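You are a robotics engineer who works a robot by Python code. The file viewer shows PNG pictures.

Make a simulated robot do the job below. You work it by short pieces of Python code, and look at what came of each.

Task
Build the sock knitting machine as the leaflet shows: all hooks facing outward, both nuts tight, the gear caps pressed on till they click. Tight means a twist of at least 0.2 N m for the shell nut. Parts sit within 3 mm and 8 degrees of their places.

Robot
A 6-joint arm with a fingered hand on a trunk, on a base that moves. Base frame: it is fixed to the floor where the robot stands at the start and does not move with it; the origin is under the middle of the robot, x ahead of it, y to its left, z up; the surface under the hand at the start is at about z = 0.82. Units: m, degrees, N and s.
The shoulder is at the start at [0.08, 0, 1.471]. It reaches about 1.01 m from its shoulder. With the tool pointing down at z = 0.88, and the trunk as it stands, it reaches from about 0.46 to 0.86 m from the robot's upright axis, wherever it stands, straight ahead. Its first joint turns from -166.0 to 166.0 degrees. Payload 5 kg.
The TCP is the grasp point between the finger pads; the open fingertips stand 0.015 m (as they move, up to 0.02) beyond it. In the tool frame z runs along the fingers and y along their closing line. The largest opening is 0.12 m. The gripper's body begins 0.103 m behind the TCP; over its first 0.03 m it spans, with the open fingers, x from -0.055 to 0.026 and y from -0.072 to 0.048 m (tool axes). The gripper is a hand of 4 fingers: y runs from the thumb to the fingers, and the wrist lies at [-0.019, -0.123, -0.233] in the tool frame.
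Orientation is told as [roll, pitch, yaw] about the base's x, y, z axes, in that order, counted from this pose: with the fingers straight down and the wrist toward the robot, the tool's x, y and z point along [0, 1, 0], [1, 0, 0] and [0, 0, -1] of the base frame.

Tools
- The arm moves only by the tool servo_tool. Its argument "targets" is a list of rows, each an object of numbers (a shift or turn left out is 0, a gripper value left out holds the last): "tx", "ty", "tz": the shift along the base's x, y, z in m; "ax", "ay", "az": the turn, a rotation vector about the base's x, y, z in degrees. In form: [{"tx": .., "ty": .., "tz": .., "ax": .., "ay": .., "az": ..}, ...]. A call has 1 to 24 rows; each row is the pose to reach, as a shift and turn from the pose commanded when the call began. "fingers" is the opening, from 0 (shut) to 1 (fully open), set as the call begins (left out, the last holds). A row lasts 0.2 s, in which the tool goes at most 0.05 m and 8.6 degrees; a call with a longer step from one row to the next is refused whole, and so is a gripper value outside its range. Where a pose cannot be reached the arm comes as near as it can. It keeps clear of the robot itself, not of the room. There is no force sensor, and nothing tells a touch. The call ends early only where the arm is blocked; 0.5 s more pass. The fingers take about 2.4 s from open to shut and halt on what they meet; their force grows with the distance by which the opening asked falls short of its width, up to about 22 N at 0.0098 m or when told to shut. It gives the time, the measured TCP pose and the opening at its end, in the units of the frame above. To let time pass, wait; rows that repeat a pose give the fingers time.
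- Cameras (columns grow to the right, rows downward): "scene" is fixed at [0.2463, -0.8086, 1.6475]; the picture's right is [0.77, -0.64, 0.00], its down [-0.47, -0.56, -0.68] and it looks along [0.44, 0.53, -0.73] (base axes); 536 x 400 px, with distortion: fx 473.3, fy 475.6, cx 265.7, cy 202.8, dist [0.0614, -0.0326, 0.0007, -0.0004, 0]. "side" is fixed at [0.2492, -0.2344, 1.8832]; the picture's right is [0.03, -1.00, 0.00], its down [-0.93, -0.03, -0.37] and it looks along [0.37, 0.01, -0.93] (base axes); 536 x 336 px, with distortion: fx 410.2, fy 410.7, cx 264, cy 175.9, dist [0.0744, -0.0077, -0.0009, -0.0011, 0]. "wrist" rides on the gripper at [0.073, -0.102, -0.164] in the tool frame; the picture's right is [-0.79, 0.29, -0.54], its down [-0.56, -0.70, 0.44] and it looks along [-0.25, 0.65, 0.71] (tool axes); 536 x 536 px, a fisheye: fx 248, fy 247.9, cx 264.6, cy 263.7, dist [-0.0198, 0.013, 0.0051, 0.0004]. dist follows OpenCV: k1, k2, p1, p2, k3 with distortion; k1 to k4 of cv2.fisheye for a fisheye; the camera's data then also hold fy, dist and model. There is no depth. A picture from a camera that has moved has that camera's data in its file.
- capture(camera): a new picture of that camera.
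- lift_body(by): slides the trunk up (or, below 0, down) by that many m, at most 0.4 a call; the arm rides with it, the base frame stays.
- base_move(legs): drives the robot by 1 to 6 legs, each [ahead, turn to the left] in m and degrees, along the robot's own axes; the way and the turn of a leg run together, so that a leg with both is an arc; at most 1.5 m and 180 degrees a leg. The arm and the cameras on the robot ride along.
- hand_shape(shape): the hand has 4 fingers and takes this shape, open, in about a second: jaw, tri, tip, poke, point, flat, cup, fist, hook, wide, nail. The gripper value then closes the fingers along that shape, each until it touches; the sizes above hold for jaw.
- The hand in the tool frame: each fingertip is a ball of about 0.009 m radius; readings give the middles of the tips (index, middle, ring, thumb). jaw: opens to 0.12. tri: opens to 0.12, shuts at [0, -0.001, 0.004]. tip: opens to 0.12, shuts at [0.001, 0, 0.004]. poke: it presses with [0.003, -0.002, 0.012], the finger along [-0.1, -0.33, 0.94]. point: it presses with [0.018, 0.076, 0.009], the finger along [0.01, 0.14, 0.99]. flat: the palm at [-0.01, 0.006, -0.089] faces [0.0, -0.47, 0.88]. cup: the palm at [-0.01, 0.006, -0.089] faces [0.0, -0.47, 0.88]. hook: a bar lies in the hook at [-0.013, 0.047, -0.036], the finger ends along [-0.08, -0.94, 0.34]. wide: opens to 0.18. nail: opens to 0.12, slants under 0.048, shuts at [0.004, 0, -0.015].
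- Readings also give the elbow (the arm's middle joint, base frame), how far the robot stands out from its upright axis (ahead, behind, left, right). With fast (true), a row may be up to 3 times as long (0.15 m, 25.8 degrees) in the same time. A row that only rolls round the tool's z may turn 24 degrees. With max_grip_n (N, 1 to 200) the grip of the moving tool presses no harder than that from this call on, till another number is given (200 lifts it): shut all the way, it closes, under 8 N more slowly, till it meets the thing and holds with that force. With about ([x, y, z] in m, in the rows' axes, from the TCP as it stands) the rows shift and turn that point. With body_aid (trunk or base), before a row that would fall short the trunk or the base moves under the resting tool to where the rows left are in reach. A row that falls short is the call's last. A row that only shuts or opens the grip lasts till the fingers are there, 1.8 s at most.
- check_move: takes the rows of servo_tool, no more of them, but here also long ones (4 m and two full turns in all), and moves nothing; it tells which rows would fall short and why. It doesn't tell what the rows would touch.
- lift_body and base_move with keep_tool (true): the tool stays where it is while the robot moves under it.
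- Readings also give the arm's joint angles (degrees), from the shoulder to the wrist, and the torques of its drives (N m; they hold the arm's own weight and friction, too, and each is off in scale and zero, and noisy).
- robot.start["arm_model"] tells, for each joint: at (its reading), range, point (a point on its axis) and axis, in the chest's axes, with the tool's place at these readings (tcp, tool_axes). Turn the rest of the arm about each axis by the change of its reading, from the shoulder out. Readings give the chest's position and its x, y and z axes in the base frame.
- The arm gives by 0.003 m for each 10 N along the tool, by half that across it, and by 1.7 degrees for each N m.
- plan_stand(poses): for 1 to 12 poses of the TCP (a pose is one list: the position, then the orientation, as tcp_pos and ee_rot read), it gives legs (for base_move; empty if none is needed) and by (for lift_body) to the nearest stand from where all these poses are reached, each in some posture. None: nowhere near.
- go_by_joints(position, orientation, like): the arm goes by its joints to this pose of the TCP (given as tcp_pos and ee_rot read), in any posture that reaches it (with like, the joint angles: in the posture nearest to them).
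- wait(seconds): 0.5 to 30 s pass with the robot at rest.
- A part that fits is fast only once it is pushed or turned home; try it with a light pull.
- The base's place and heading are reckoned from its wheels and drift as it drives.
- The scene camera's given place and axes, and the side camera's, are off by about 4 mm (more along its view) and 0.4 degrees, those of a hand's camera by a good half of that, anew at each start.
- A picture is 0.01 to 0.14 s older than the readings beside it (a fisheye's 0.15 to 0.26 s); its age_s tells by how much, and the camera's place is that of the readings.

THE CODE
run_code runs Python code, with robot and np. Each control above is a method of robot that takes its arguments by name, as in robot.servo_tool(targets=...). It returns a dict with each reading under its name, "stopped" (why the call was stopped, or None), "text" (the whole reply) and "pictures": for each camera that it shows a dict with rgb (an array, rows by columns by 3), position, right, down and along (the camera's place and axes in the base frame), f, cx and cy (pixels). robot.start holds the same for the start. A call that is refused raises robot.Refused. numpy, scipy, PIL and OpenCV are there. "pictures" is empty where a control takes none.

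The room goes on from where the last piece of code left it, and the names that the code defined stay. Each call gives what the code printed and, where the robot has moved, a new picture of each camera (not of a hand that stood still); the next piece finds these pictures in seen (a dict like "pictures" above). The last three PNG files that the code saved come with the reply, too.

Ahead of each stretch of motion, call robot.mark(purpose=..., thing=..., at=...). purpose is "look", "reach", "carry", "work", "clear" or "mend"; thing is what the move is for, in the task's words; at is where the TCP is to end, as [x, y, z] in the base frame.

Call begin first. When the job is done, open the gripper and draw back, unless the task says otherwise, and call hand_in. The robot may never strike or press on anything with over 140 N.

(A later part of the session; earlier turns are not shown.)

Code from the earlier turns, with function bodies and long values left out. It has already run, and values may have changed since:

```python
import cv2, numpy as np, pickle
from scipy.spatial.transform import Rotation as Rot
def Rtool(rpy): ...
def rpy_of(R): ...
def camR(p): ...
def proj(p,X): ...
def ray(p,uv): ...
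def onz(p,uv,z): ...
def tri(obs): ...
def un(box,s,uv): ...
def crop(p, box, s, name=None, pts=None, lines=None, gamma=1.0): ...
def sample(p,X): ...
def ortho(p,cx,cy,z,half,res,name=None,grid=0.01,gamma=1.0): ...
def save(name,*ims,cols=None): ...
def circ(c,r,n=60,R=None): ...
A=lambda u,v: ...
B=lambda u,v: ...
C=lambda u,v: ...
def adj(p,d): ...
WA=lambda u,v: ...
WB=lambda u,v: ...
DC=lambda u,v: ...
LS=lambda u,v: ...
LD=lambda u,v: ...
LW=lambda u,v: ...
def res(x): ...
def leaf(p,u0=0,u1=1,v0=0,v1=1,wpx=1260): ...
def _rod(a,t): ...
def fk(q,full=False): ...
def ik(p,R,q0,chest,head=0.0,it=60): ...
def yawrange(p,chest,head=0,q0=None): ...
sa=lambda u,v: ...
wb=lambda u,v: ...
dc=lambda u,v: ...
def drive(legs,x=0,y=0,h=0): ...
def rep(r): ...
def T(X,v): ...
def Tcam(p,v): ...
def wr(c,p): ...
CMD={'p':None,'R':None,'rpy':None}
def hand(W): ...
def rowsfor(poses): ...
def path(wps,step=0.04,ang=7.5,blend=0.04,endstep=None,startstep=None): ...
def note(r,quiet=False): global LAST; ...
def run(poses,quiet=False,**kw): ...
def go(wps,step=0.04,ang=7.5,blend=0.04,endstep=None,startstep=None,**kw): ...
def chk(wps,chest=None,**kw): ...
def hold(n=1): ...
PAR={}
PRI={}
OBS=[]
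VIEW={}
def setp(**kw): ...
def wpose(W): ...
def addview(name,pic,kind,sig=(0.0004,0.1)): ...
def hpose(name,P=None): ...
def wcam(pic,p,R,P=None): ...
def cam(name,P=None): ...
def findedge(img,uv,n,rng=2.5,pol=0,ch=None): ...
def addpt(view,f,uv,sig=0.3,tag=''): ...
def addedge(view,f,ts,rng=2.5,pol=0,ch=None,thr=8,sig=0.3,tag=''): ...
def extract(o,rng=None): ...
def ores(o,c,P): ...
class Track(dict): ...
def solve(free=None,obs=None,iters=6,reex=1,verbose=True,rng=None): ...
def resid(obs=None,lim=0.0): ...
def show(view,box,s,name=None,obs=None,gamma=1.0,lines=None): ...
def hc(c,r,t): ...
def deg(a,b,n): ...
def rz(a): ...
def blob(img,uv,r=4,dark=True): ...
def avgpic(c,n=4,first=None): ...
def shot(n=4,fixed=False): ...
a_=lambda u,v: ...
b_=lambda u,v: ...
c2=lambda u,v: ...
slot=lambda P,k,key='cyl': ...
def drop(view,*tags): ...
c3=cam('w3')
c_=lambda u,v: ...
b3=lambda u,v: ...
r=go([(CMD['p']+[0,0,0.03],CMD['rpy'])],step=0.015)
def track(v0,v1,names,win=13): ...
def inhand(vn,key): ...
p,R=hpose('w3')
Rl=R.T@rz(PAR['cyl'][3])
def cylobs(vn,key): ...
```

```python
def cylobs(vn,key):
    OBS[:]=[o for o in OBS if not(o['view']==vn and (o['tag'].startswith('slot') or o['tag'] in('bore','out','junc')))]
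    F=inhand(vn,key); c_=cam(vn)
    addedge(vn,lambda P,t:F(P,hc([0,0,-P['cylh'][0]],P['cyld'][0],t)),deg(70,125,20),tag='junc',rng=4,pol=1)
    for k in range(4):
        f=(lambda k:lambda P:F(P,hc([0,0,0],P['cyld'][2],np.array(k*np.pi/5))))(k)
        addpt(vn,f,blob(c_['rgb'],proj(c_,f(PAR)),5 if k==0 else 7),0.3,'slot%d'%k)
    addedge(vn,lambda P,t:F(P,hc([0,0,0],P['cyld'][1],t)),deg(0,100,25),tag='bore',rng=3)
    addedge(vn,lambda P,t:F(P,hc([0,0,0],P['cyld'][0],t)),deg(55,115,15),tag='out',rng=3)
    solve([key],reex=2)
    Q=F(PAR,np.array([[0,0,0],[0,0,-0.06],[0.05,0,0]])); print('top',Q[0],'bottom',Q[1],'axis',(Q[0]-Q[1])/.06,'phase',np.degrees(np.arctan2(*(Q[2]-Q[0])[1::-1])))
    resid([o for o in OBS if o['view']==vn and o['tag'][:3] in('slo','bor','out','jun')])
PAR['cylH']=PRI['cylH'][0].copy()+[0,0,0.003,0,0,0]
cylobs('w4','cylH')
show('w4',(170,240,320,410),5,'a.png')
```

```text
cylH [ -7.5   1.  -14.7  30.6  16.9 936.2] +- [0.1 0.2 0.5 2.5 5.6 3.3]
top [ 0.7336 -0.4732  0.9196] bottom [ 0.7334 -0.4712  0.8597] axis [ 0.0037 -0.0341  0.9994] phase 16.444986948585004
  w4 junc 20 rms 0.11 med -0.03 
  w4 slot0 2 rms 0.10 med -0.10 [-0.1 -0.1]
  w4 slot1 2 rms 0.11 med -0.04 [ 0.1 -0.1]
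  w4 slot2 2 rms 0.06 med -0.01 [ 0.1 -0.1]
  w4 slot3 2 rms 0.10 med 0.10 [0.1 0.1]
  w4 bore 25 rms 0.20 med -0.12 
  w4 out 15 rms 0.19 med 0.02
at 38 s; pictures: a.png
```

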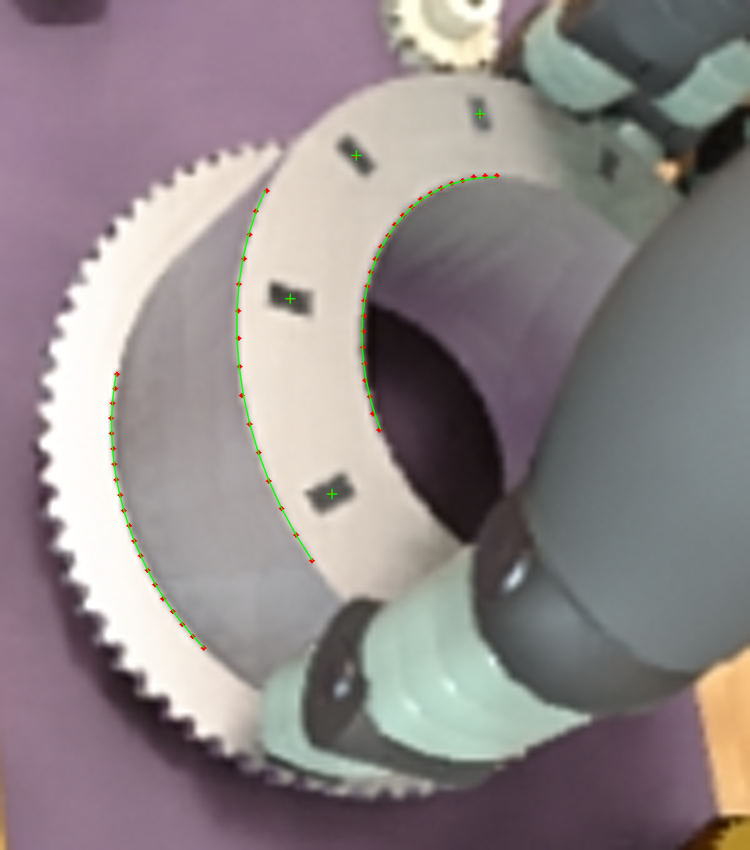

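```python
def handfor(key,pw,yaw_deg):
    v=PAR[key]; Rl=Rot.from_rotvec(v[3:]).as_matrix()@np.diag([1,-1,-1.])
    R=rz(np.radians(yaw_deg))@Rl.T
    return np.asarray(pw)-R@v[:3], rpy_of(R)
p,e=handfor('cylH',[0.524,0.018,0.906],15.5); print(p,e)
wps=[(np.r_[CMD['p'][:2],1.015],e),((0.62,-0.22,1.015),e),((0.56,-0.08,0.965),e)]
chk(wps,blend=[0.025,0.06])
r=go(wps,blend=[0.025,0.06],step=0.03); print(r['fingertips'])
v=shot(4,True)
```

```text
[0.5258 0.0249 0.8911] [ -1.5935  -1.0868 -20.8384]
rows 16 max ik err 0.0 qmin [-12.  -0.   0.  76. -27. -91.  -7.] qmax [ 39.  28.   0. 121.   4. -65.  37.] max dq 6.5
t 42.1 stop None tcp [0.5598, -0.0794, 0.9645] [-1.5, -1.3, -21.2] err mm [-0.2  0.6 -0.5] w 0.1063 q [-12.2, 0.0, 0.0, 119.3, -27.5, -91.2, 37.9] tq [0.37, 17.12, -0.14, 14.64, -0.99, 1.75, 0.15] chest z 1.4707
  TEXT: ["joints allow a turn about the tool's z of: [40.0, -120.0]"]
[[0.0086, 0.0651, 0.0058], [-0.0144, 0.0593, 0.0049], [-0.0353, 0.0584, -0.0001], [0.0001, -0.0608, 0.0041]]
w5 hand-tcp mm [ 0.4 -0.2 -0.1] rot [ -1.68  -1.1  -20.98] [ -1.5  -1.3 -21.2]
at 42 s; pictures: scene, wrist, side
```

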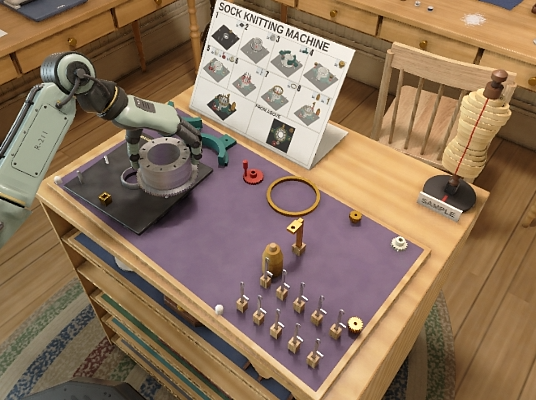

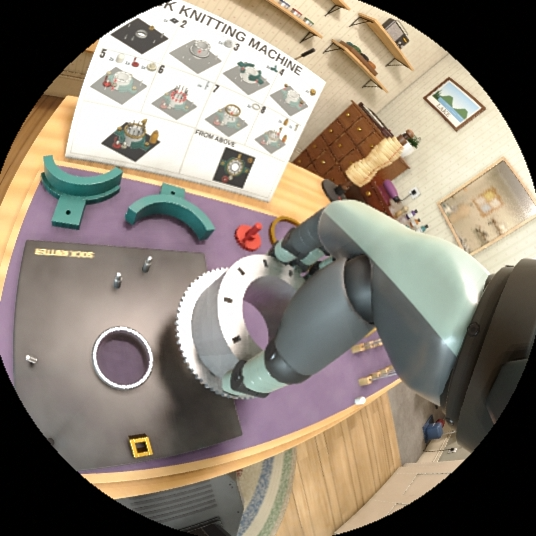

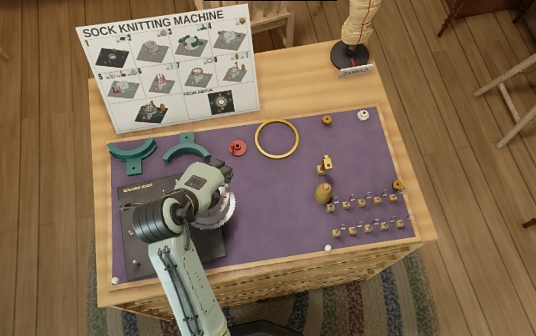

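```python
c5=cam('w5'); PRI['v_w5']=PRI['v_w2']
names=['sh1hole','sh2hole','sock','studL','pin1','pin2','pFL','pFR','pNR','crankknob','crankhub','capB']
crop(c5,(10,230,210,470),5,'a.png',pts=[proj(c5,PAR[k]) for k in names],gamma=0.8)
crop(c5,(30,140,280,260),5,'b.png',pts=[proj(c5,PAR[k]) for k in names],gamma=0.8)
crop(cam('s0'),(90,140,190,215),12,'c.png',gamma=0.7)
```

```text
at 42 s; pictures: a.png, b.png, c.png
```

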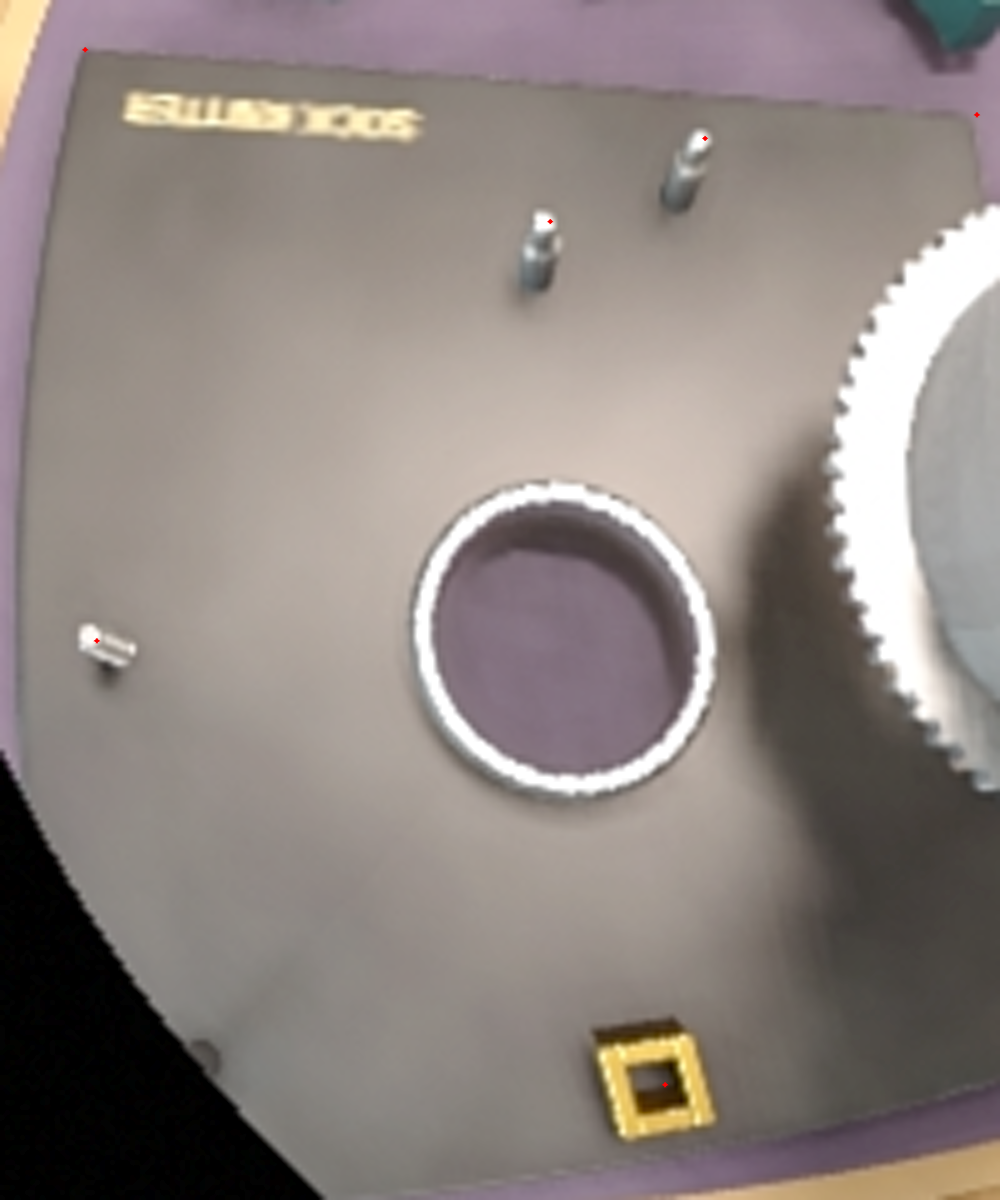

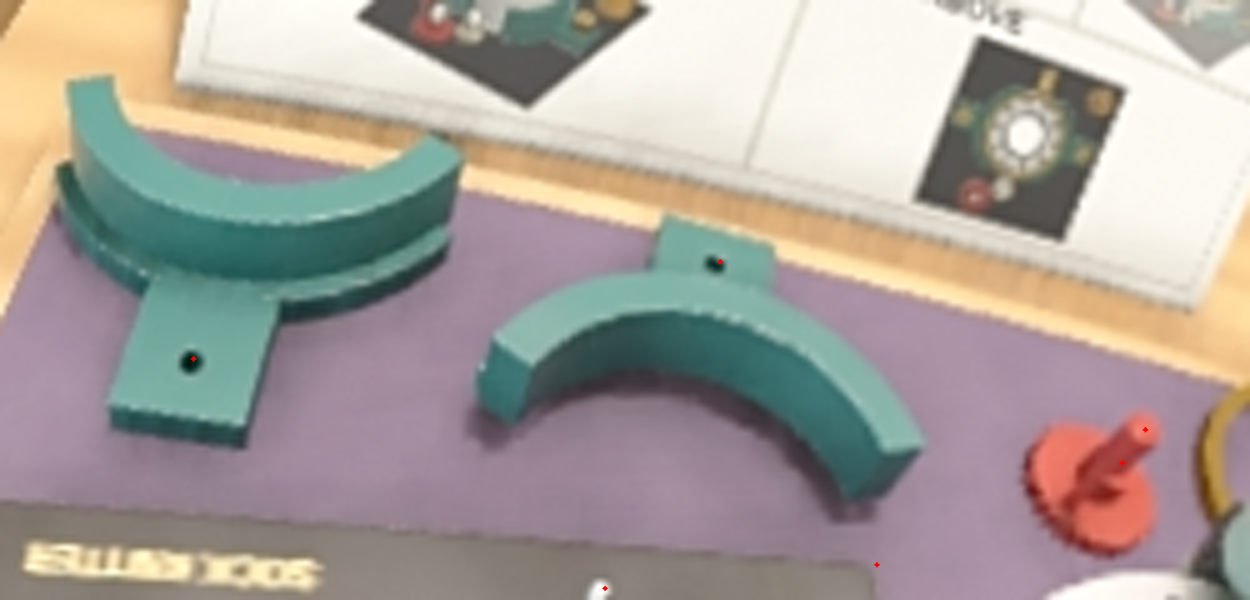

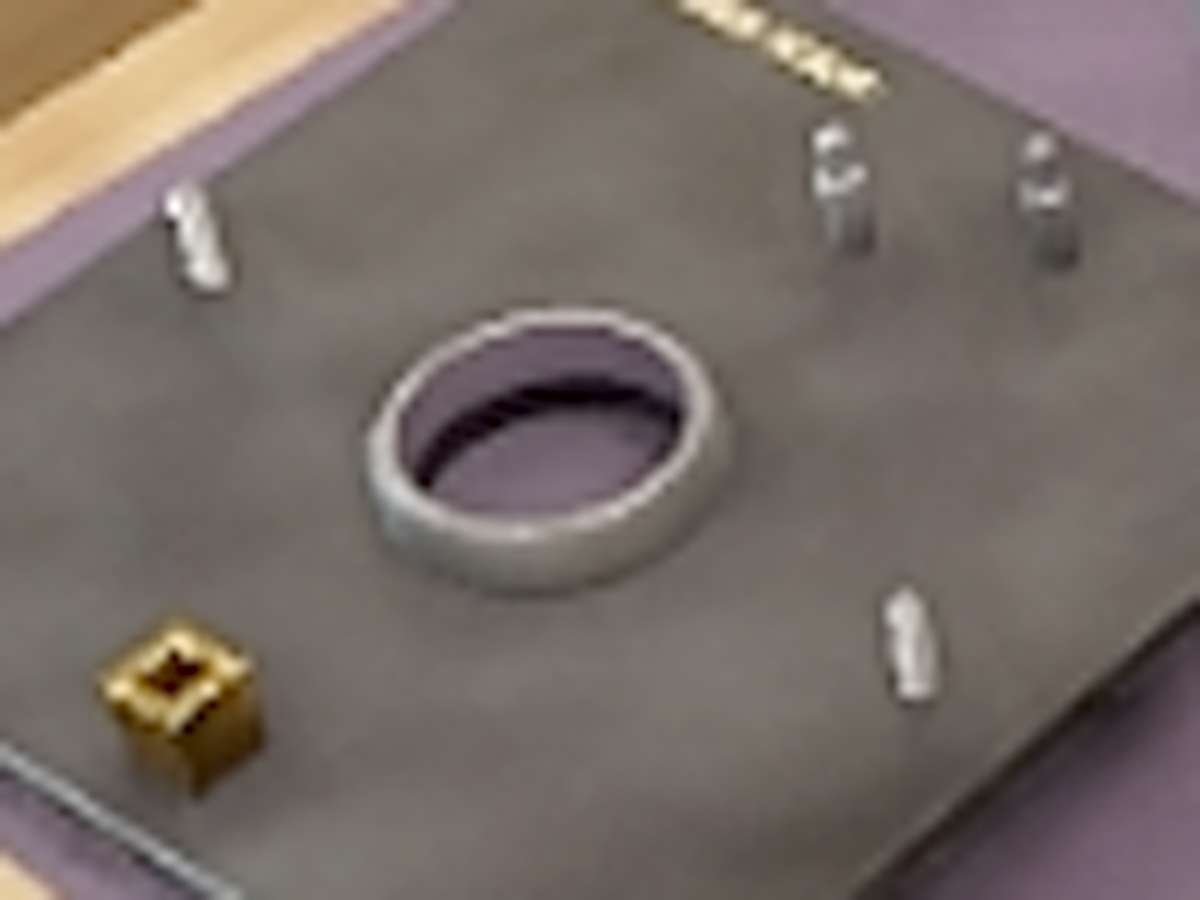

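```python
setp(plate=[0.523,0.017,0.8455,np.radians(15.6)],pld=[0.138,0.114,0.124,0.124],boss=[0.016,0.0285],sockd=[-0.0915,0.0,0.022,0.0105])
def PL(P,X): return np.asarray(X,float)@rz(P['plate'][3]).T+P['plate'][:3]
def toPL(X): return (np.asarray(X)-PAR['plate'][:3])@rz(PAR['plate'][3])
for k in ['pFL','pFR','pNL','pNR','sock','studL','studR','pin1','pin2','bpin']: print(k,toPL(PAR[k])*1e3)
def pedge(side):
    def f(P,t):
        a,b,c,d=P['pld']; z=0*t
        if side=='F': return PL(P,np.stack([a+z,t,z],-1))
        if side=='N': return PL(P,np.stack([-b+z,t,z],-1))
        if side=='L': return PL(P,np.stack([t,c+z,z],-1))
        return PL(P,np.stack([t,-d+z,z],-1))
    return f
a5=lambda u,v:un((10,230),5,(u,v)); b5=lambda u,v:un((30,140),5,(u,v))
for k,uv in dict(pFL=a5(83,49),pFR=a5(968,114),sock=a5(656,1085),pin1=a5(544,221),pin2=a5(699,139),studL=a5(90,636),sh1hole=b5(191,361),sh2hole=b5(715,264),crankknob=b5(1144,428)).items(): addpt('w5',k,uv,0.4)
for k in ('pNL','pNR','pFL','pFR'): 
    for vn in ('s0','d0','w0','w5','d2'): drop(vn,k)
solve(['v_w5'],verbose=False)
G=[0.5,-1,0.5]
for vn in ('s0','d2','w0','w5'):
    addedge(vn,pedge('F'),np.linspace(-0.11,0.11,30),tag='pF',rng=2.5,thr=3)
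    addedge(vn,pedge('L'),np.linspace(-0.05 if vn!='w5' else 0.0,0.125,25),tag='pL',rng=2.5,thr=3)
    addedge(vn,lambda P,t:PL(P,hc([0,0,P['boss'][0]],P['boss'][1],t)),deg(0,354,60),tag='bossin',rng=2,thr=6,pol=1 if vn!='x' else 0)
for vn in ('w0','w5'): addedge(vn,pedge('N'),np.linspace(-0.11,0.04,25),tag='pN',rng=2.5,thr=3)
addedge('w0',pedge('R'),np.linspace(-0.1,0.125,25),tag='pR',rng=2.5,thr=3)
save('a.png',show('w5',(10,230,250,480),4,gamma=.8))
save('b.png',show('s0',(55,120,225,240),6,gamma=.7))
```

```text
pFL [136.9594 122.3904  -0.0365]
pFR [ 134.9649 -123.2979    0.0233]
pNL [-111.8244  124.727    -1.2758]
pNR [-114.4023 -122.2033    0.8913]
sock [-91.4217   1.0468  22.3969]
studL [-0.1094 98.6092 24.5407]
studR [ -1.1528 -98.0241  24.7119]
pin1 [84.073  -0.0786 31.218 ]
pin2 [106.2509 -36.5484  30.3432]
bpin [-80.9347  93.0123  38.3785]
at 42 s; pictures: a.png, b.png
```

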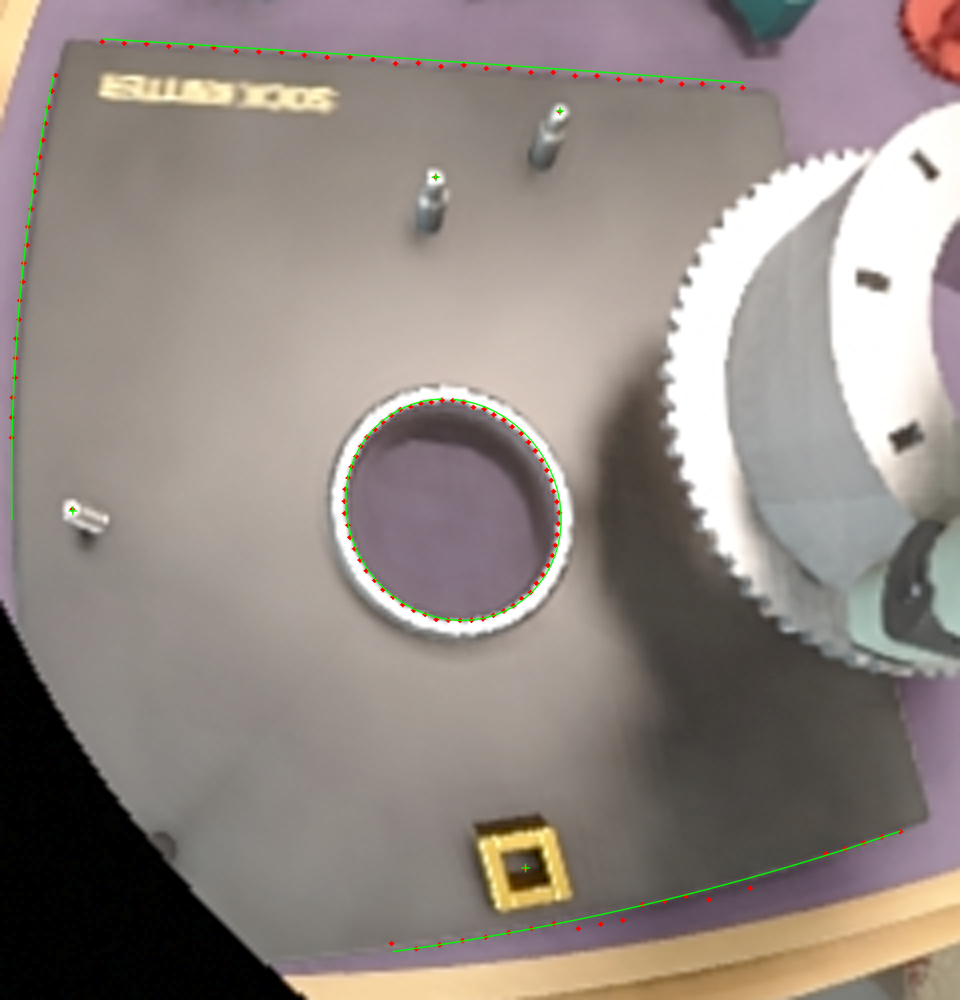

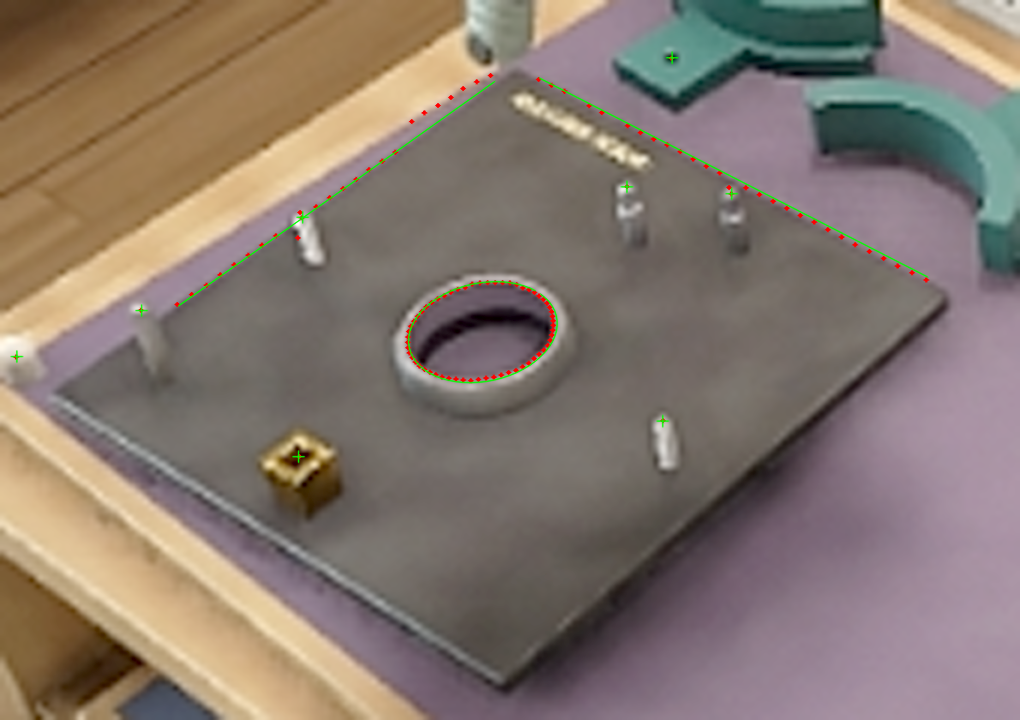

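```python
drop('w5','pN')
for o in OBS:
    if o['view']=='s0' and o['tag']=='pL': o['ts0']=np.linspace(-0.05,0.06,20); extract(o)
setp(cylH2=PAR['cylH']); PRI['cylH2']=PRI['cylH']; cylobs('w5','cylH2')
solve(verbose=('mount','cam','cyl','v_','plate','pld','boss'))
resid(lim=0.45)
for k in ['sock','studL','studR','pin1','pin2','bpin']: print(k,toPL(PAR[k])*1e3)
o=addedge('w5',lambda P,t:PL(P,hc([0,0,P['bo'][0]],P['bo'][1],t)),deg(0,354,60),tag='bossout',rng=1.5,thr=6,pol=-1) if not setp(bo=[0.013,0.0325]) else 0
PRI['bo']=(np.array([0.013,0.0325]),np.array([0.001,0.01])); solve(['bo']); OBS.remove(o)
```

```text
cylH2 [ -7.1  -0.6 -16.2  54.3  13.1 936.2] +- [0.1 0.3 0.6 3.3 6.7 3.9]
top [ 0.5568 -0.0868  0.9811] bottom [ 0.5559 -0.0859  0.9211] axis [ 0.014  -0.0158  0.9998] phase 15.364394810655465
  w5 junc 16 rms 0.72 med 0.02 
  w5 slot0 2 rms 0.87 med -0.86 [-1.  -0.7]
  w5 slot1 2 rms 0.25 med -0.24 [-0.3 -0.2]
  w5 slot2 2 rms 0.04 med -0.00 [-0.  0.]
  w5 slot3 2 rms 0.85 med -0.69 [-1.2 -0.2]
  w5 bore 24 rms 0.34 med -0.22 
  w5 out 15 rms 0.19 med 0.05 
boss [18.1 28.2] +- [0.9 0.1]
camD [-0.3  4.2 -1.8 -4.5  1.8 -1. ] +- [2.9 3.  2.5 2.7 2.5 2. ]
camS [-10.    2.1   3.9   3.7  -7.5   9. ] +- [2.5 2.7 2.6 2.4 2.3 2. ]
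cyl [ 735.7 -473.3  892.6  280.4] +- [1.8 1.8 2.  2.9]
cylH [ -6.6   2.9 -15.3  29.5  18.  936.7] +- [1.7 1.7 2.  3.6 6.  4.1]
cylH2 [ -6.1   1.  -17.4  54.6   9.7 938.9] +- [1.7 1.7 2.  4.1 6.9 4.6]
cyld [53.9 34.2 45.9] +- [0.2 0.1 0.2]
cylh [52.6] +- [0.5]
mount [ 1.   3.  -1.   0.6  1.3 -1.6] +- [1.7 1.7 1.9 2.2 2.2 2.4]
plate [525.3  18.8 841.5 268.5] +- [1.9 1.9 2.5 2.4]
pld [139.5 116.1 125.4 123.8] +- [0.7 0.5 0.6 0.5]
v_w0 [-0.8  0.   0.3 -2.9  0.8 -1.2] +- [0.7 0.8 0.7 2.1 2.3 1.8]
v_w2 [ 0.6 -1.2 -0.   4.3  1.7 -1.6] +- [0.6 0.6 0.6 2.2 2.2 1.8]
v_w3 [ 0.1  0.5  0.2 -1.5  0.7 -0.4] +- [0.6 0.6 0.6 2.1 2.1 1.8]
v_w4 [ 0.4  0.8  0.2 -1.   0.6 -0.5] +- [0.6 0.6 0.6 2.3 2.2 1.9]
v_w5 [ 0.2 -0.4 -0.4  2.5 -3.3  2.6] +- [0.8 0.8 0.7 2.5 2.6 2.1]
  w0 crankknob 2 rms 0.49 med 0.04 [ 0.5 -0.4]
  d2 crankknob 2 rms 0.71 med -0.67 [-0.9 -0.4]
  w0 pF 30 rms 0.46 med -0.13 
  w0 pN 21 rms 0.87 med -0.03 
  w0 pR 25 rms 0.53 med 0.05 
  w5 junc 16 rms 0.66 med -0.01 
  w5 slot0 2 rms 0.70 med -0.69 [-0.8 -0.6]
  w5 slot3 2 rms 0.78 med -0.61 [-1.1 -0.1]
sock [-91.8297   0.1686  24.12  ]
studL [ 0.2094 99.1543 25.2118]
studR [ -0.8381 -99.1368  26.9853]
pin1 [84.9477 -0.2312 33.0933]
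pin2 [107.1746 -36.8585  32.531 ]
bpin [-81.4155  92.672   39.6475]
bo [15.1 32.1] +- [0.8 0.1]
at 42 s; pictures: none, as the robot has not moved
```

```python
save('a.png',show('w5',(170,240,320,410),4,obs=[o for o in OBS if 'cylH2' in o.get('dep',())]),show('w4',(170,240,320,410),4,obs=[o for o in OBS if 'cylH' in o.get('dep',())]))
F=inhand('w5','cylH'); c_=cam('w5')
L=[proj(c_,F(PAR,hc([0,0,-z],r_,deg(-30,150,60)))) for z,r_ in ((0,.054),(0,.034),(.0525,.054))]
crop(c_,(170,240,320,410),5,'b.png',lines=L,pts=[proj(c_,F(PAR,hc([0,0,0],.046,np.array(k*np.pi/5)))) for k in range(-1,4)])
```

```text
at 42 s; pictures: a.png, b.png
```

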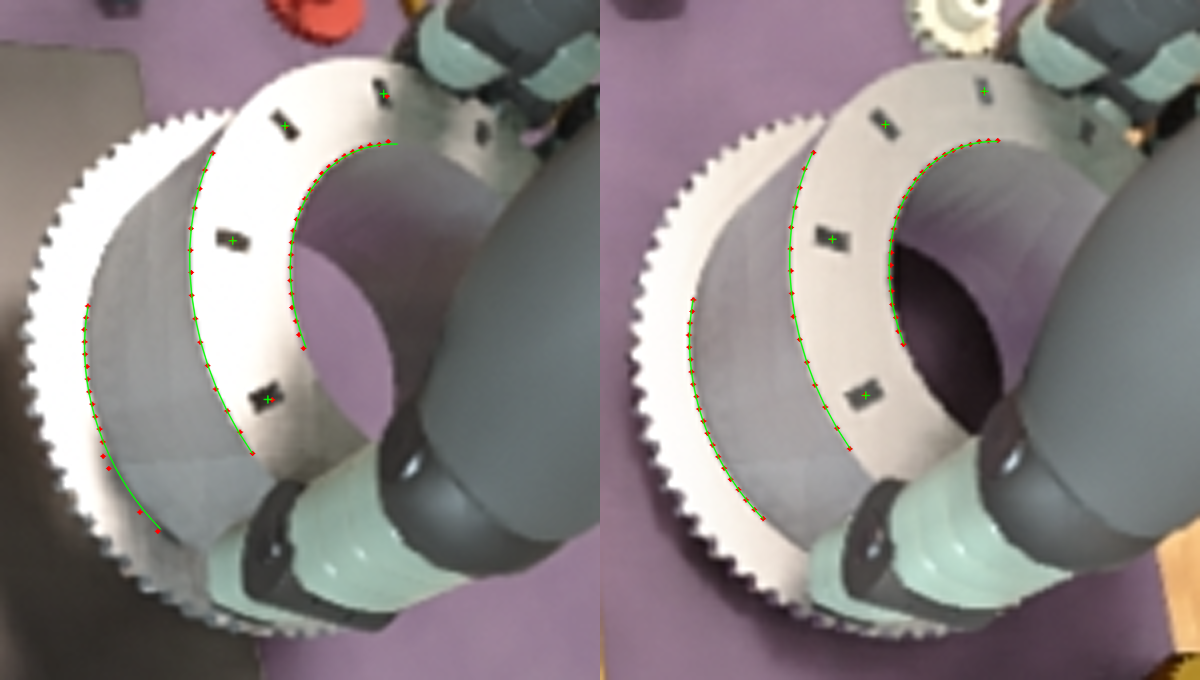

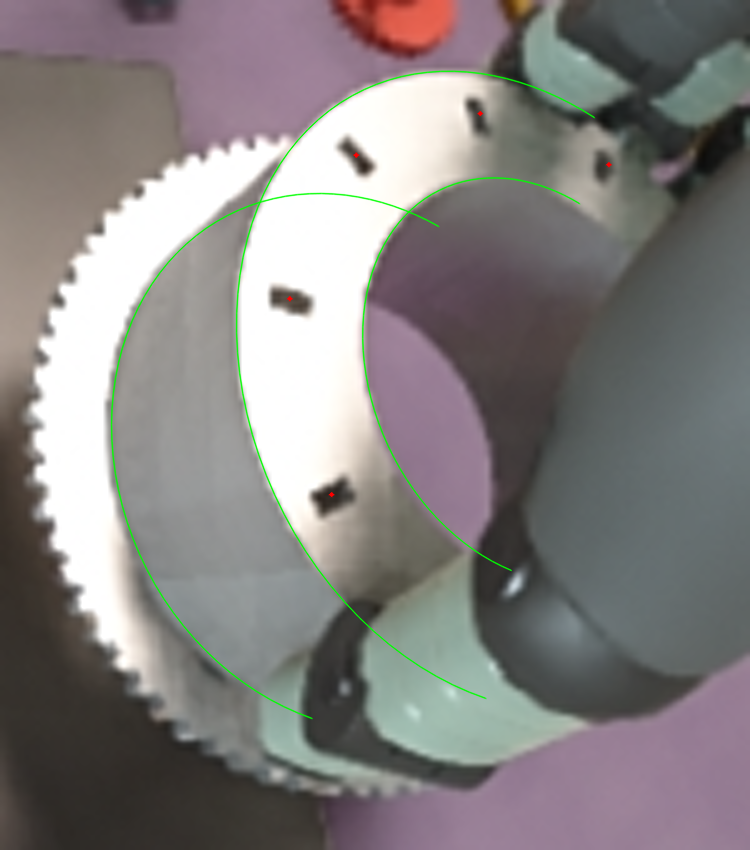

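```python
setp(cylH_=[0.060])
addedge('w2',lambda P,t:hc(P['cyl'][:3]-[0,0,P['cylH_'][0]],P['cyld'][1],t),deg(-110,-20,20),tag='borebot',rng=3,thr=2)
solve(['cylH_'])
print('H',PAR['cylH_'], 'mat z',PAR['matFR'][2],PAR['matNR'][2])
OBS[:]=[o for o in OBS if not(o['view']=='w2' and o['tag']=='borebot')]; PAR['cylH_'][0]=0.060
def cylobs2(vn,key,slots=(1,2),sig=0.2):
    OBS[:]=[o for o in OBS if not(o['view']==vn and (o['tag'].startswith('slot') or o['tag'] in('bore','out','junc','borebot')))]
    F=inhand(vn,key); c_=cam(vn)
    addedge(vn,lambda P,t:F(P,hc([0,0,-P['cylh'][0]],P['cyld'][0],t)),deg(60,100,20),tag='junc',rng=3,pol=1)
    for k in slots:
        f=(lambda k:lambda P:F(P,hc([0,0,0],P['cyld'][2],np.array(k*np.pi/5))))(k)
        addpt(vn,f,blob(c_['rgb'],proj(c_,f(PAR)),5 if k==0 else 7),0.3,'slot%d'%k)
    addedge(vn,lambda P,t:F(P,hc([0,0,0],P['cyld'][1],t)),deg(0,100,25),tag='bore',rng=2)
    addedge(vn,lambda P,t:F(P,hc([0,0,0],P['cyld'][0],t)),deg(15,110,25),tag='out',rng=2)
    addedge(vn,lambda P,t:F(P,hc([0,0,-0.06],P['cyld'][1],t)),deg(-120,-35,25),tag='borebot',rng=4,thr=3)
    solve([key],reex=2)
    Q=F(PAR,np.array([[0,0,0],[0,0,-0.06],[0.05,0,0]])); print('top',Q[0],'bottom',Q[1],'axis',(Q[0]-Q[1])/.06,'phase',np.degrees(np.arctan2(*(Q[2]-Q[0])[1::-1])))
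    resid([o for o in OBS if o['view']==vn and o['tag'][:3] in('slo','bor','out','jun')])
cylobs2('w5','cylH2')
show('w5',(170,240,320,410),5,'a.png',obs=[o for o in OBS if 'cylH2' in o.get('dep',())])
p,e=handfor('cylH2',np.r_[PAR['plate'][:2],PAR['plate'][2]+0.06],np.degrees(PAR['plate'][3])); print(p,e)
ph,Rh=hpose('w5'); print('hand fit - cmd',(ph-CMD['p'])*1e3,rpy_of(Rh)-CMD['rpy'])
```

```text
cylH_ [61.] +- [0.3]
H [0.061] mat z 0.8330157192908734 0.8323454286063535
cylH2 [ -6.6   2.6 -14.6  40.9  42.4 931.7] +- [0.1 0.2 0.3 1.8 2.7 4.6]
top [ 0.56   -0.0865  0.9788] bottom [ 0.561  -0.0849  0.9188] axis [-0.0166 -0.0258  0.9995] phase 15.654914050967403
  w5 junc 20 rms 0.23 med 0.07 
  w5 slot1 2 rms 0.19 med -0.17 [-0.1 -0.3]
  w5 slot2 2 rms 0.06 med 0.06 [0.1 0.1]
  w5 bore 24 rms 0.17 med 0.04 
  w5 out 25 rms 0.20 med -0.09 
  w5 borebot 25 rms 0.14 med -0.01 
[0.5251 0.0251 0.8866] [ -3.1086  -0.9639 -21.1971]
hand fit - cmd [ 0.1206  0.1817 -0.963 ] [ 0.2071 -0.2366 -0.1059]
at 42 s; pictures: a.png
```

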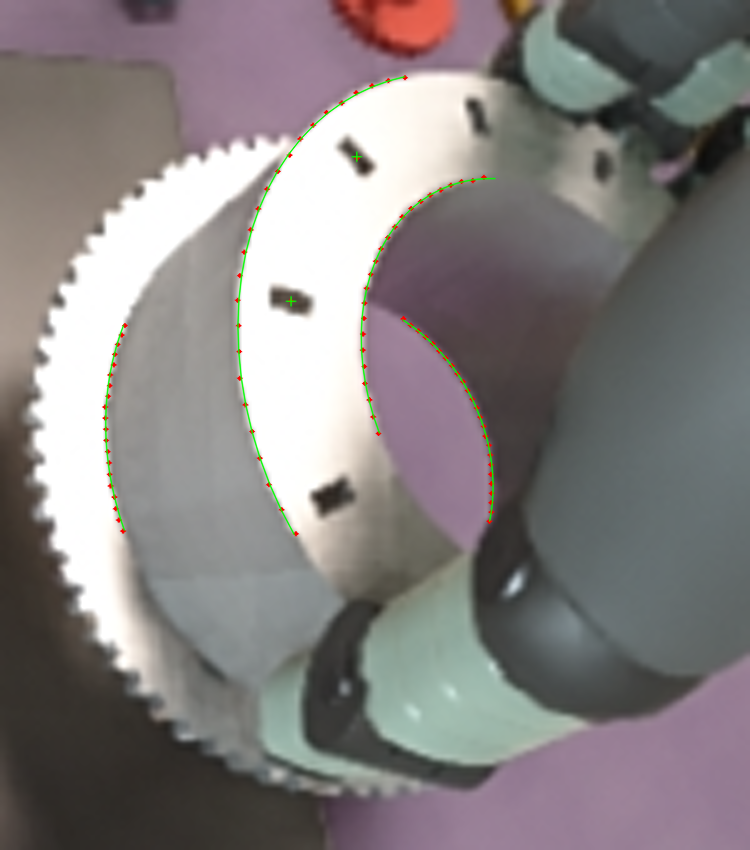

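```python
e=e-np.array([0.2,-0.2,-0.1]); pc=p.copy()
wps=[(p+[0,0,0.06],e),(p+[0,0,0.024],e)]
r=go(wps,blend=0.02,step=0.025)
v=shot(4,True); PRI['v_'+v]=PRI['v_w2']
track('w5',v,['sh1hole','sh2hole','sock','studL','pin1','pin2'])
addedge(v,pedge('L'),np.linspace(-0.05,0.125,25),tag='pL',rng=3,thr=3)
addedge(v,pedge('F'),np.linspace(0.03,0.11,20),tag='pF',rng=3,thr=3)
solve(['v_'+v])
setp(cylH3=PAR['cylH2']); PRI['cylH3']=PRI['cylH']; cylobs2(v,'cylH3'); print('plate',PAR['plate'])
c_=cam(v)
show(v,(60,180,330,460),4,'a.png',lines=[proj(c_,PL(PAR,hc([0,0,PAR['boss'][0]],PAR['boss'][1],deg(-150,0,30))))])
```

```text
t 44.0 stop None tcp [0.5244, 0.0241, 0.9088] [-3.7, -0.7, -21.2] err mm [-0.7 -1.  -1.8] w 0.1066 q [-29.0, 2.5, 0.0, 106.8, -34.6, -92.3, 55.0] tq [-0.16, 18.72, -0.27, 14.25, -1.46, 1.16, 0.06] chest z 1.4707
  TEXT: ["joints allow a turn about the tool's z of: [40.0, -150.0]"]
w6 hand-tcp mm [-0.  -0.3  1.3] rot [ -3.66  -0.57 -21.22] [ -3.7  -0.7 -21.2]
lost studL 0.5785939
v_w6 [ 1.9  0.   0.8  3.5 -6.5  2.4] +- [0.3 0.2 0.3 2.4 2.1 1.2]
cylH3 [ -6.5   3.  -14.   48.4  56.5 939.7] +- [0.1 0.2 0.4 1.8 2.8 4.7]
top [0.5269 0.0177 0.9243] bottom [0.527  0.0184 0.8643] axis [-0.0031 -0.0107  0.9999] phase 15.036222184268626
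  w6 junc 17 rms 0.51 med 0.16 
  w6 slot1 2 rms 0.27 med -0.27 [-0.3 -0.3]
  w6 slot2 2 rms 0.33 med -0.25 [-0.5 -0. ]
  w6 bore 21 rms 0.19 med -0.02 
  w6 out 25 rms 0.23 med -0.15 
  w6 borebot 25 rms 0.15 med 0.01 
plate [0.5253 0.0188 0.8415 0.2685]
at 44 s; pictures: scene, wrist, side, a.png
```

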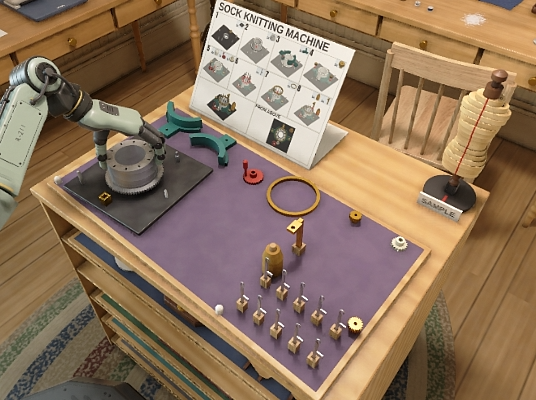

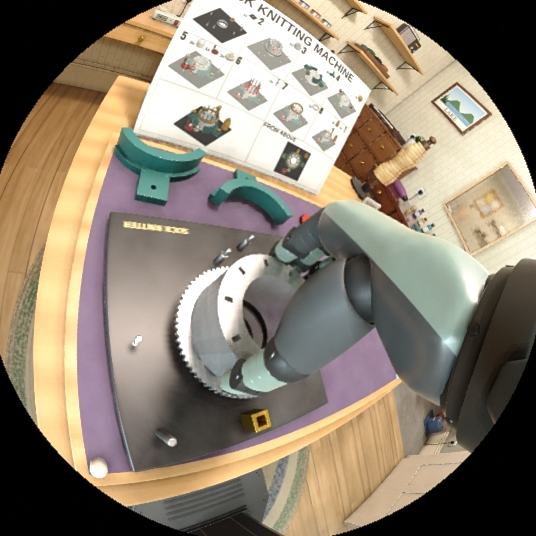

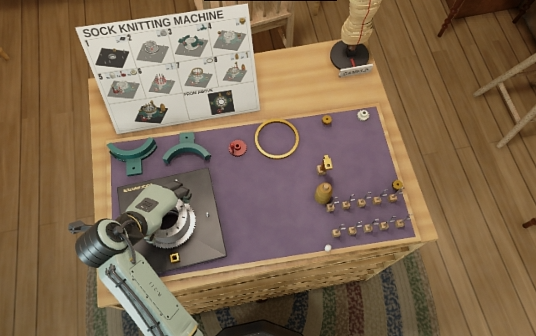

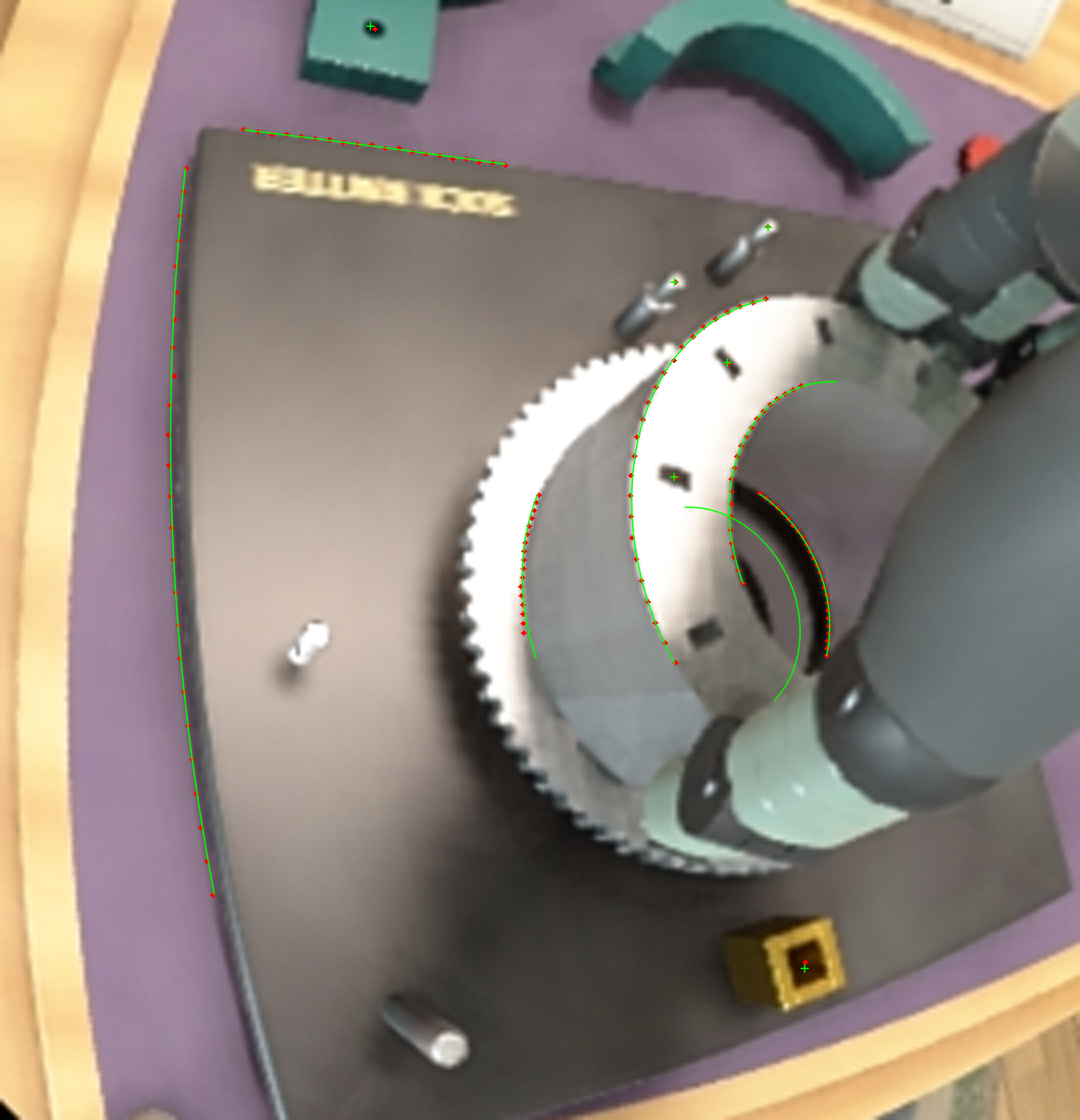

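```python
OBS[:]=[o for o in OBS if o['tag'] not in ('pL','pN','pR')]
a6=lambda u,v:un((60,180),4,(u,v))
drop('w6','sock'); 
for k,uv in dict(studL=a6(316,634),bpin=a6(449,1048),sock=a6(806,964)).items(): addpt('w6',k,uv,0.4)
addedge('w6',lambda P,t:PL(P,hc([0,0,P['boss'][0]],P['boss'][1],t)),deg(-110,-25,25),tag='bossin',rng=2,thr=4,pol=-1)
solve(verbose=('mount','cam','v_','plate','pld','boss','cylH3'))
resid([o for o in OBS if o['view']=='w6'])
Q=inhand('w6','cylH3')(PAR,np.array([[0,0,0],[0,0,-0.06]])); print(toPL(Q)*1e3, (Q[1]-PAR['plate'][:3])*1e3)
for k in ['sock','studL','studR','pin1','pin2','bpin']: print(k,toPL(PAR[k])*1e3)
```

```text
boss [22.8 28. ] +- [1.3 0.1]
camD [ 0.9  1.  -2.   0.2  2.8 -0.4] +- [2.9 3.1 2.3 2.8 2.5 1.7]
camS [-7.4 -2.   3.7  8.5 -3.4  6.5] +- [2.5 2.8 2.4 2.6 2.2 1.8]
cylH3 [ -7.2   1.4 -14.3  47.6  55.5 939.1] +- [1.6 1.6 1.8 2.9 3.7 5.2]
mount [ 0.1  1.7 -1.3  1.2  2.6 -1.8] +- [1.6 1.5 1.8 2.1 2.1 2.2]
plate [522.7  17.7 839.3 266.2] +- [1.7 1.7 2.4 2.5]
pld [140.9 116.1 125.4 123.8] +- [  0.8 100.  100.  100. ]
v_w0 [-0.5 -0.2  0.4 -3.   3.3  0.2] +- [0.7 0.7 0.6 2.  2.4 1.7]
v_w2 [ 0.5 -1.1 -0.5  3.9  2.3 -1.3] +- [0.6 0.6 0.6 2.2 2.2 1.8]
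v_w3 [-0.2  0.6 -0.1 -1.6  1.4 -0.3] +- [0.6 0.6 0.6 2.1 2.  1.8]
v_w4 [ 0.1  1.  -0.1 -1.3  1.3 -0.4] +- [0.6 0.6 0.6 2.3 2.2 1.9]
v_w5 [-0.1 -1.2 -0.5  0.1 -1.7  1.9] +- [0.6 0.6 0.7 2.6 2.6 1.9]
v_w6 [ 0.4  0.6  0.9  3.7 -6.2 -0.3] +- [0.7 0.7 0.7 2.8 2.7 2.3]
  w6 sh1hole 2 rms 0.27 med -0.21 [-0.  -0.4]
  w6 sh2hole 2 rms 0.26 med 0.26 [0.2 0.3]
  w6 pin1 2 rms 0.15 med -0.00 [ 0.2 -0.2]
  w6 pin2 2 rms 0.17 med 0.04 [ 0.2 -0.1]
  w6 pF 20 rms 0.25 med 0.05 
  w6 junc 17 rms 0.51 med 0.12 
  w6 slot1 2 rms 0.29 med -0.29 [-0.3 -0.3]
  w6 slot2 2 rms 0.35 med -0.28 [-0.5 -0.1]
  w6 bore 21 rms 0.19 med -0.06 
  w6 out 25 rms 0.20 med -0.11 
  w6 borebot 25 rms 0.14 med -0.00 
  w6 studL 2 rms 0.47 med 0.39 [0.1 0.7]
  w6 bpin 2 rms 0.04 med 0.04 [0. 0.]
  w6 sock 2 rms 0.32 med 0.16 [ 0.4 -0.1]
  w6 bossin 25 rms 0.56 med -0.24 
[[ 1.066   0.3875 85.2931]
 [ 1.3675  0.9043 25.2961]] [ 1.0814  1.2322 25.2961]
sock [-91.5408   0.3604  26.0716]
studL [ 0.6388 99.3277 28.1448]
studR [ -0.351  -98.7456  30.684 ]
pin1 [85.3816  0.3658 34.7198]
pin2 [107.8402 -36.1838  34.0195]
bpin [-81.3081  92.4675  43.6935]
at 44 s; pictures: none, as the robot has not moved
```

```python
p0=CMD['p']+[-0.0013,-0.0005,0]; e=CMD['rpy']+[-0.4,0.1,0.2]
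r=go([(p0-[0,0,0.001],e),(p0-[0,0,0.0215],e)],blend=0.001,step=0.006,endstep=0.002)
v=shot(4,True); PRI['v_'+v]=PRI['v_w2']
track('w6',v,['sh1hole','sh2hole','sock','studL','pin1','pin2','bpin'])
addedge(v,pedge('F'),np.linspace(0.03,0.11,20),tag='pF',rng=3,thr=3)
solve(['v_'+v])
setp(cylH4=PAR['cylH3']); PRI['cylH4']=PRI['cylH']; cylobs2(v,'cylH4'); print('plate',PAR['plate'])
c_=cam(v)
show(v,(60,180,330,460),4,'a.png',lines=[proj(c_,PL(PAR,hc([0,0,PAR['boss'][0]],PAR['boss'][1],deg(-150,0,30))))])
crop(cam('s7'),(80,120,200,220),8,'b.png',gamma=.7)
```

```text
t 45.4 stop None tcp [0.5245, 0.0248, 0.8906] [-3.4, -1.0, -21.3] err mm [0.7 0.2 1.5] w 0.1063 q [-29.3, 1.9, 0.0, 104.2, -34.8, -89.6, 57.1] tq [-0.59, 15.73, -0.41, 12.03, -0.93, 1.0, 0.03] chest z 1.4708
  TEXT: ["joints allow a turn about the tool's z of: [40.0, -150.0]"]
w7 hand-tcp mm [ 0.3 -0.9  0.8] rot [ -3.5   -0.9  -21.28] [ -3.4  -1.  -21.3]
lost sh2hole 0.42992064
v_w7 [-0.6 -0.3 -0.7 -4.4  3.6  2.5] +- [0.1 0.2 0.3 2.1 2.  1.1]
cylH4 [ -7.1   0.7 -14.7  98.7  -0.9 959.1] +- [0.1 0.3 0.5 2.  3.1 7.2]
top [0.5221 0.0185 0.9052] bottom [0.5177 0.0187 0.8454] axis [ 0.0731 -0.0042  0.9973] phase 13.736260947015738
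  w7 junc 17 rms 0.59 med 0.19 
  w7 slot1 2 rms 0.84 med -0.16 [-1.   0.7]
  w7 slot2 2 rms 0.60 med -0.59 [-0.5 -0.7]
  w7 bore 21 rms 0.49 med -0.14 
  w7 out 23 rms 0.67 med -0.42 
  w7 borebot 13 rms 0.85 med 0.36 
plate [0.5227 0.0177 0.8393 0.2662]
at 45 s; pictures: scene, wrist, side, a.png, b.png
```

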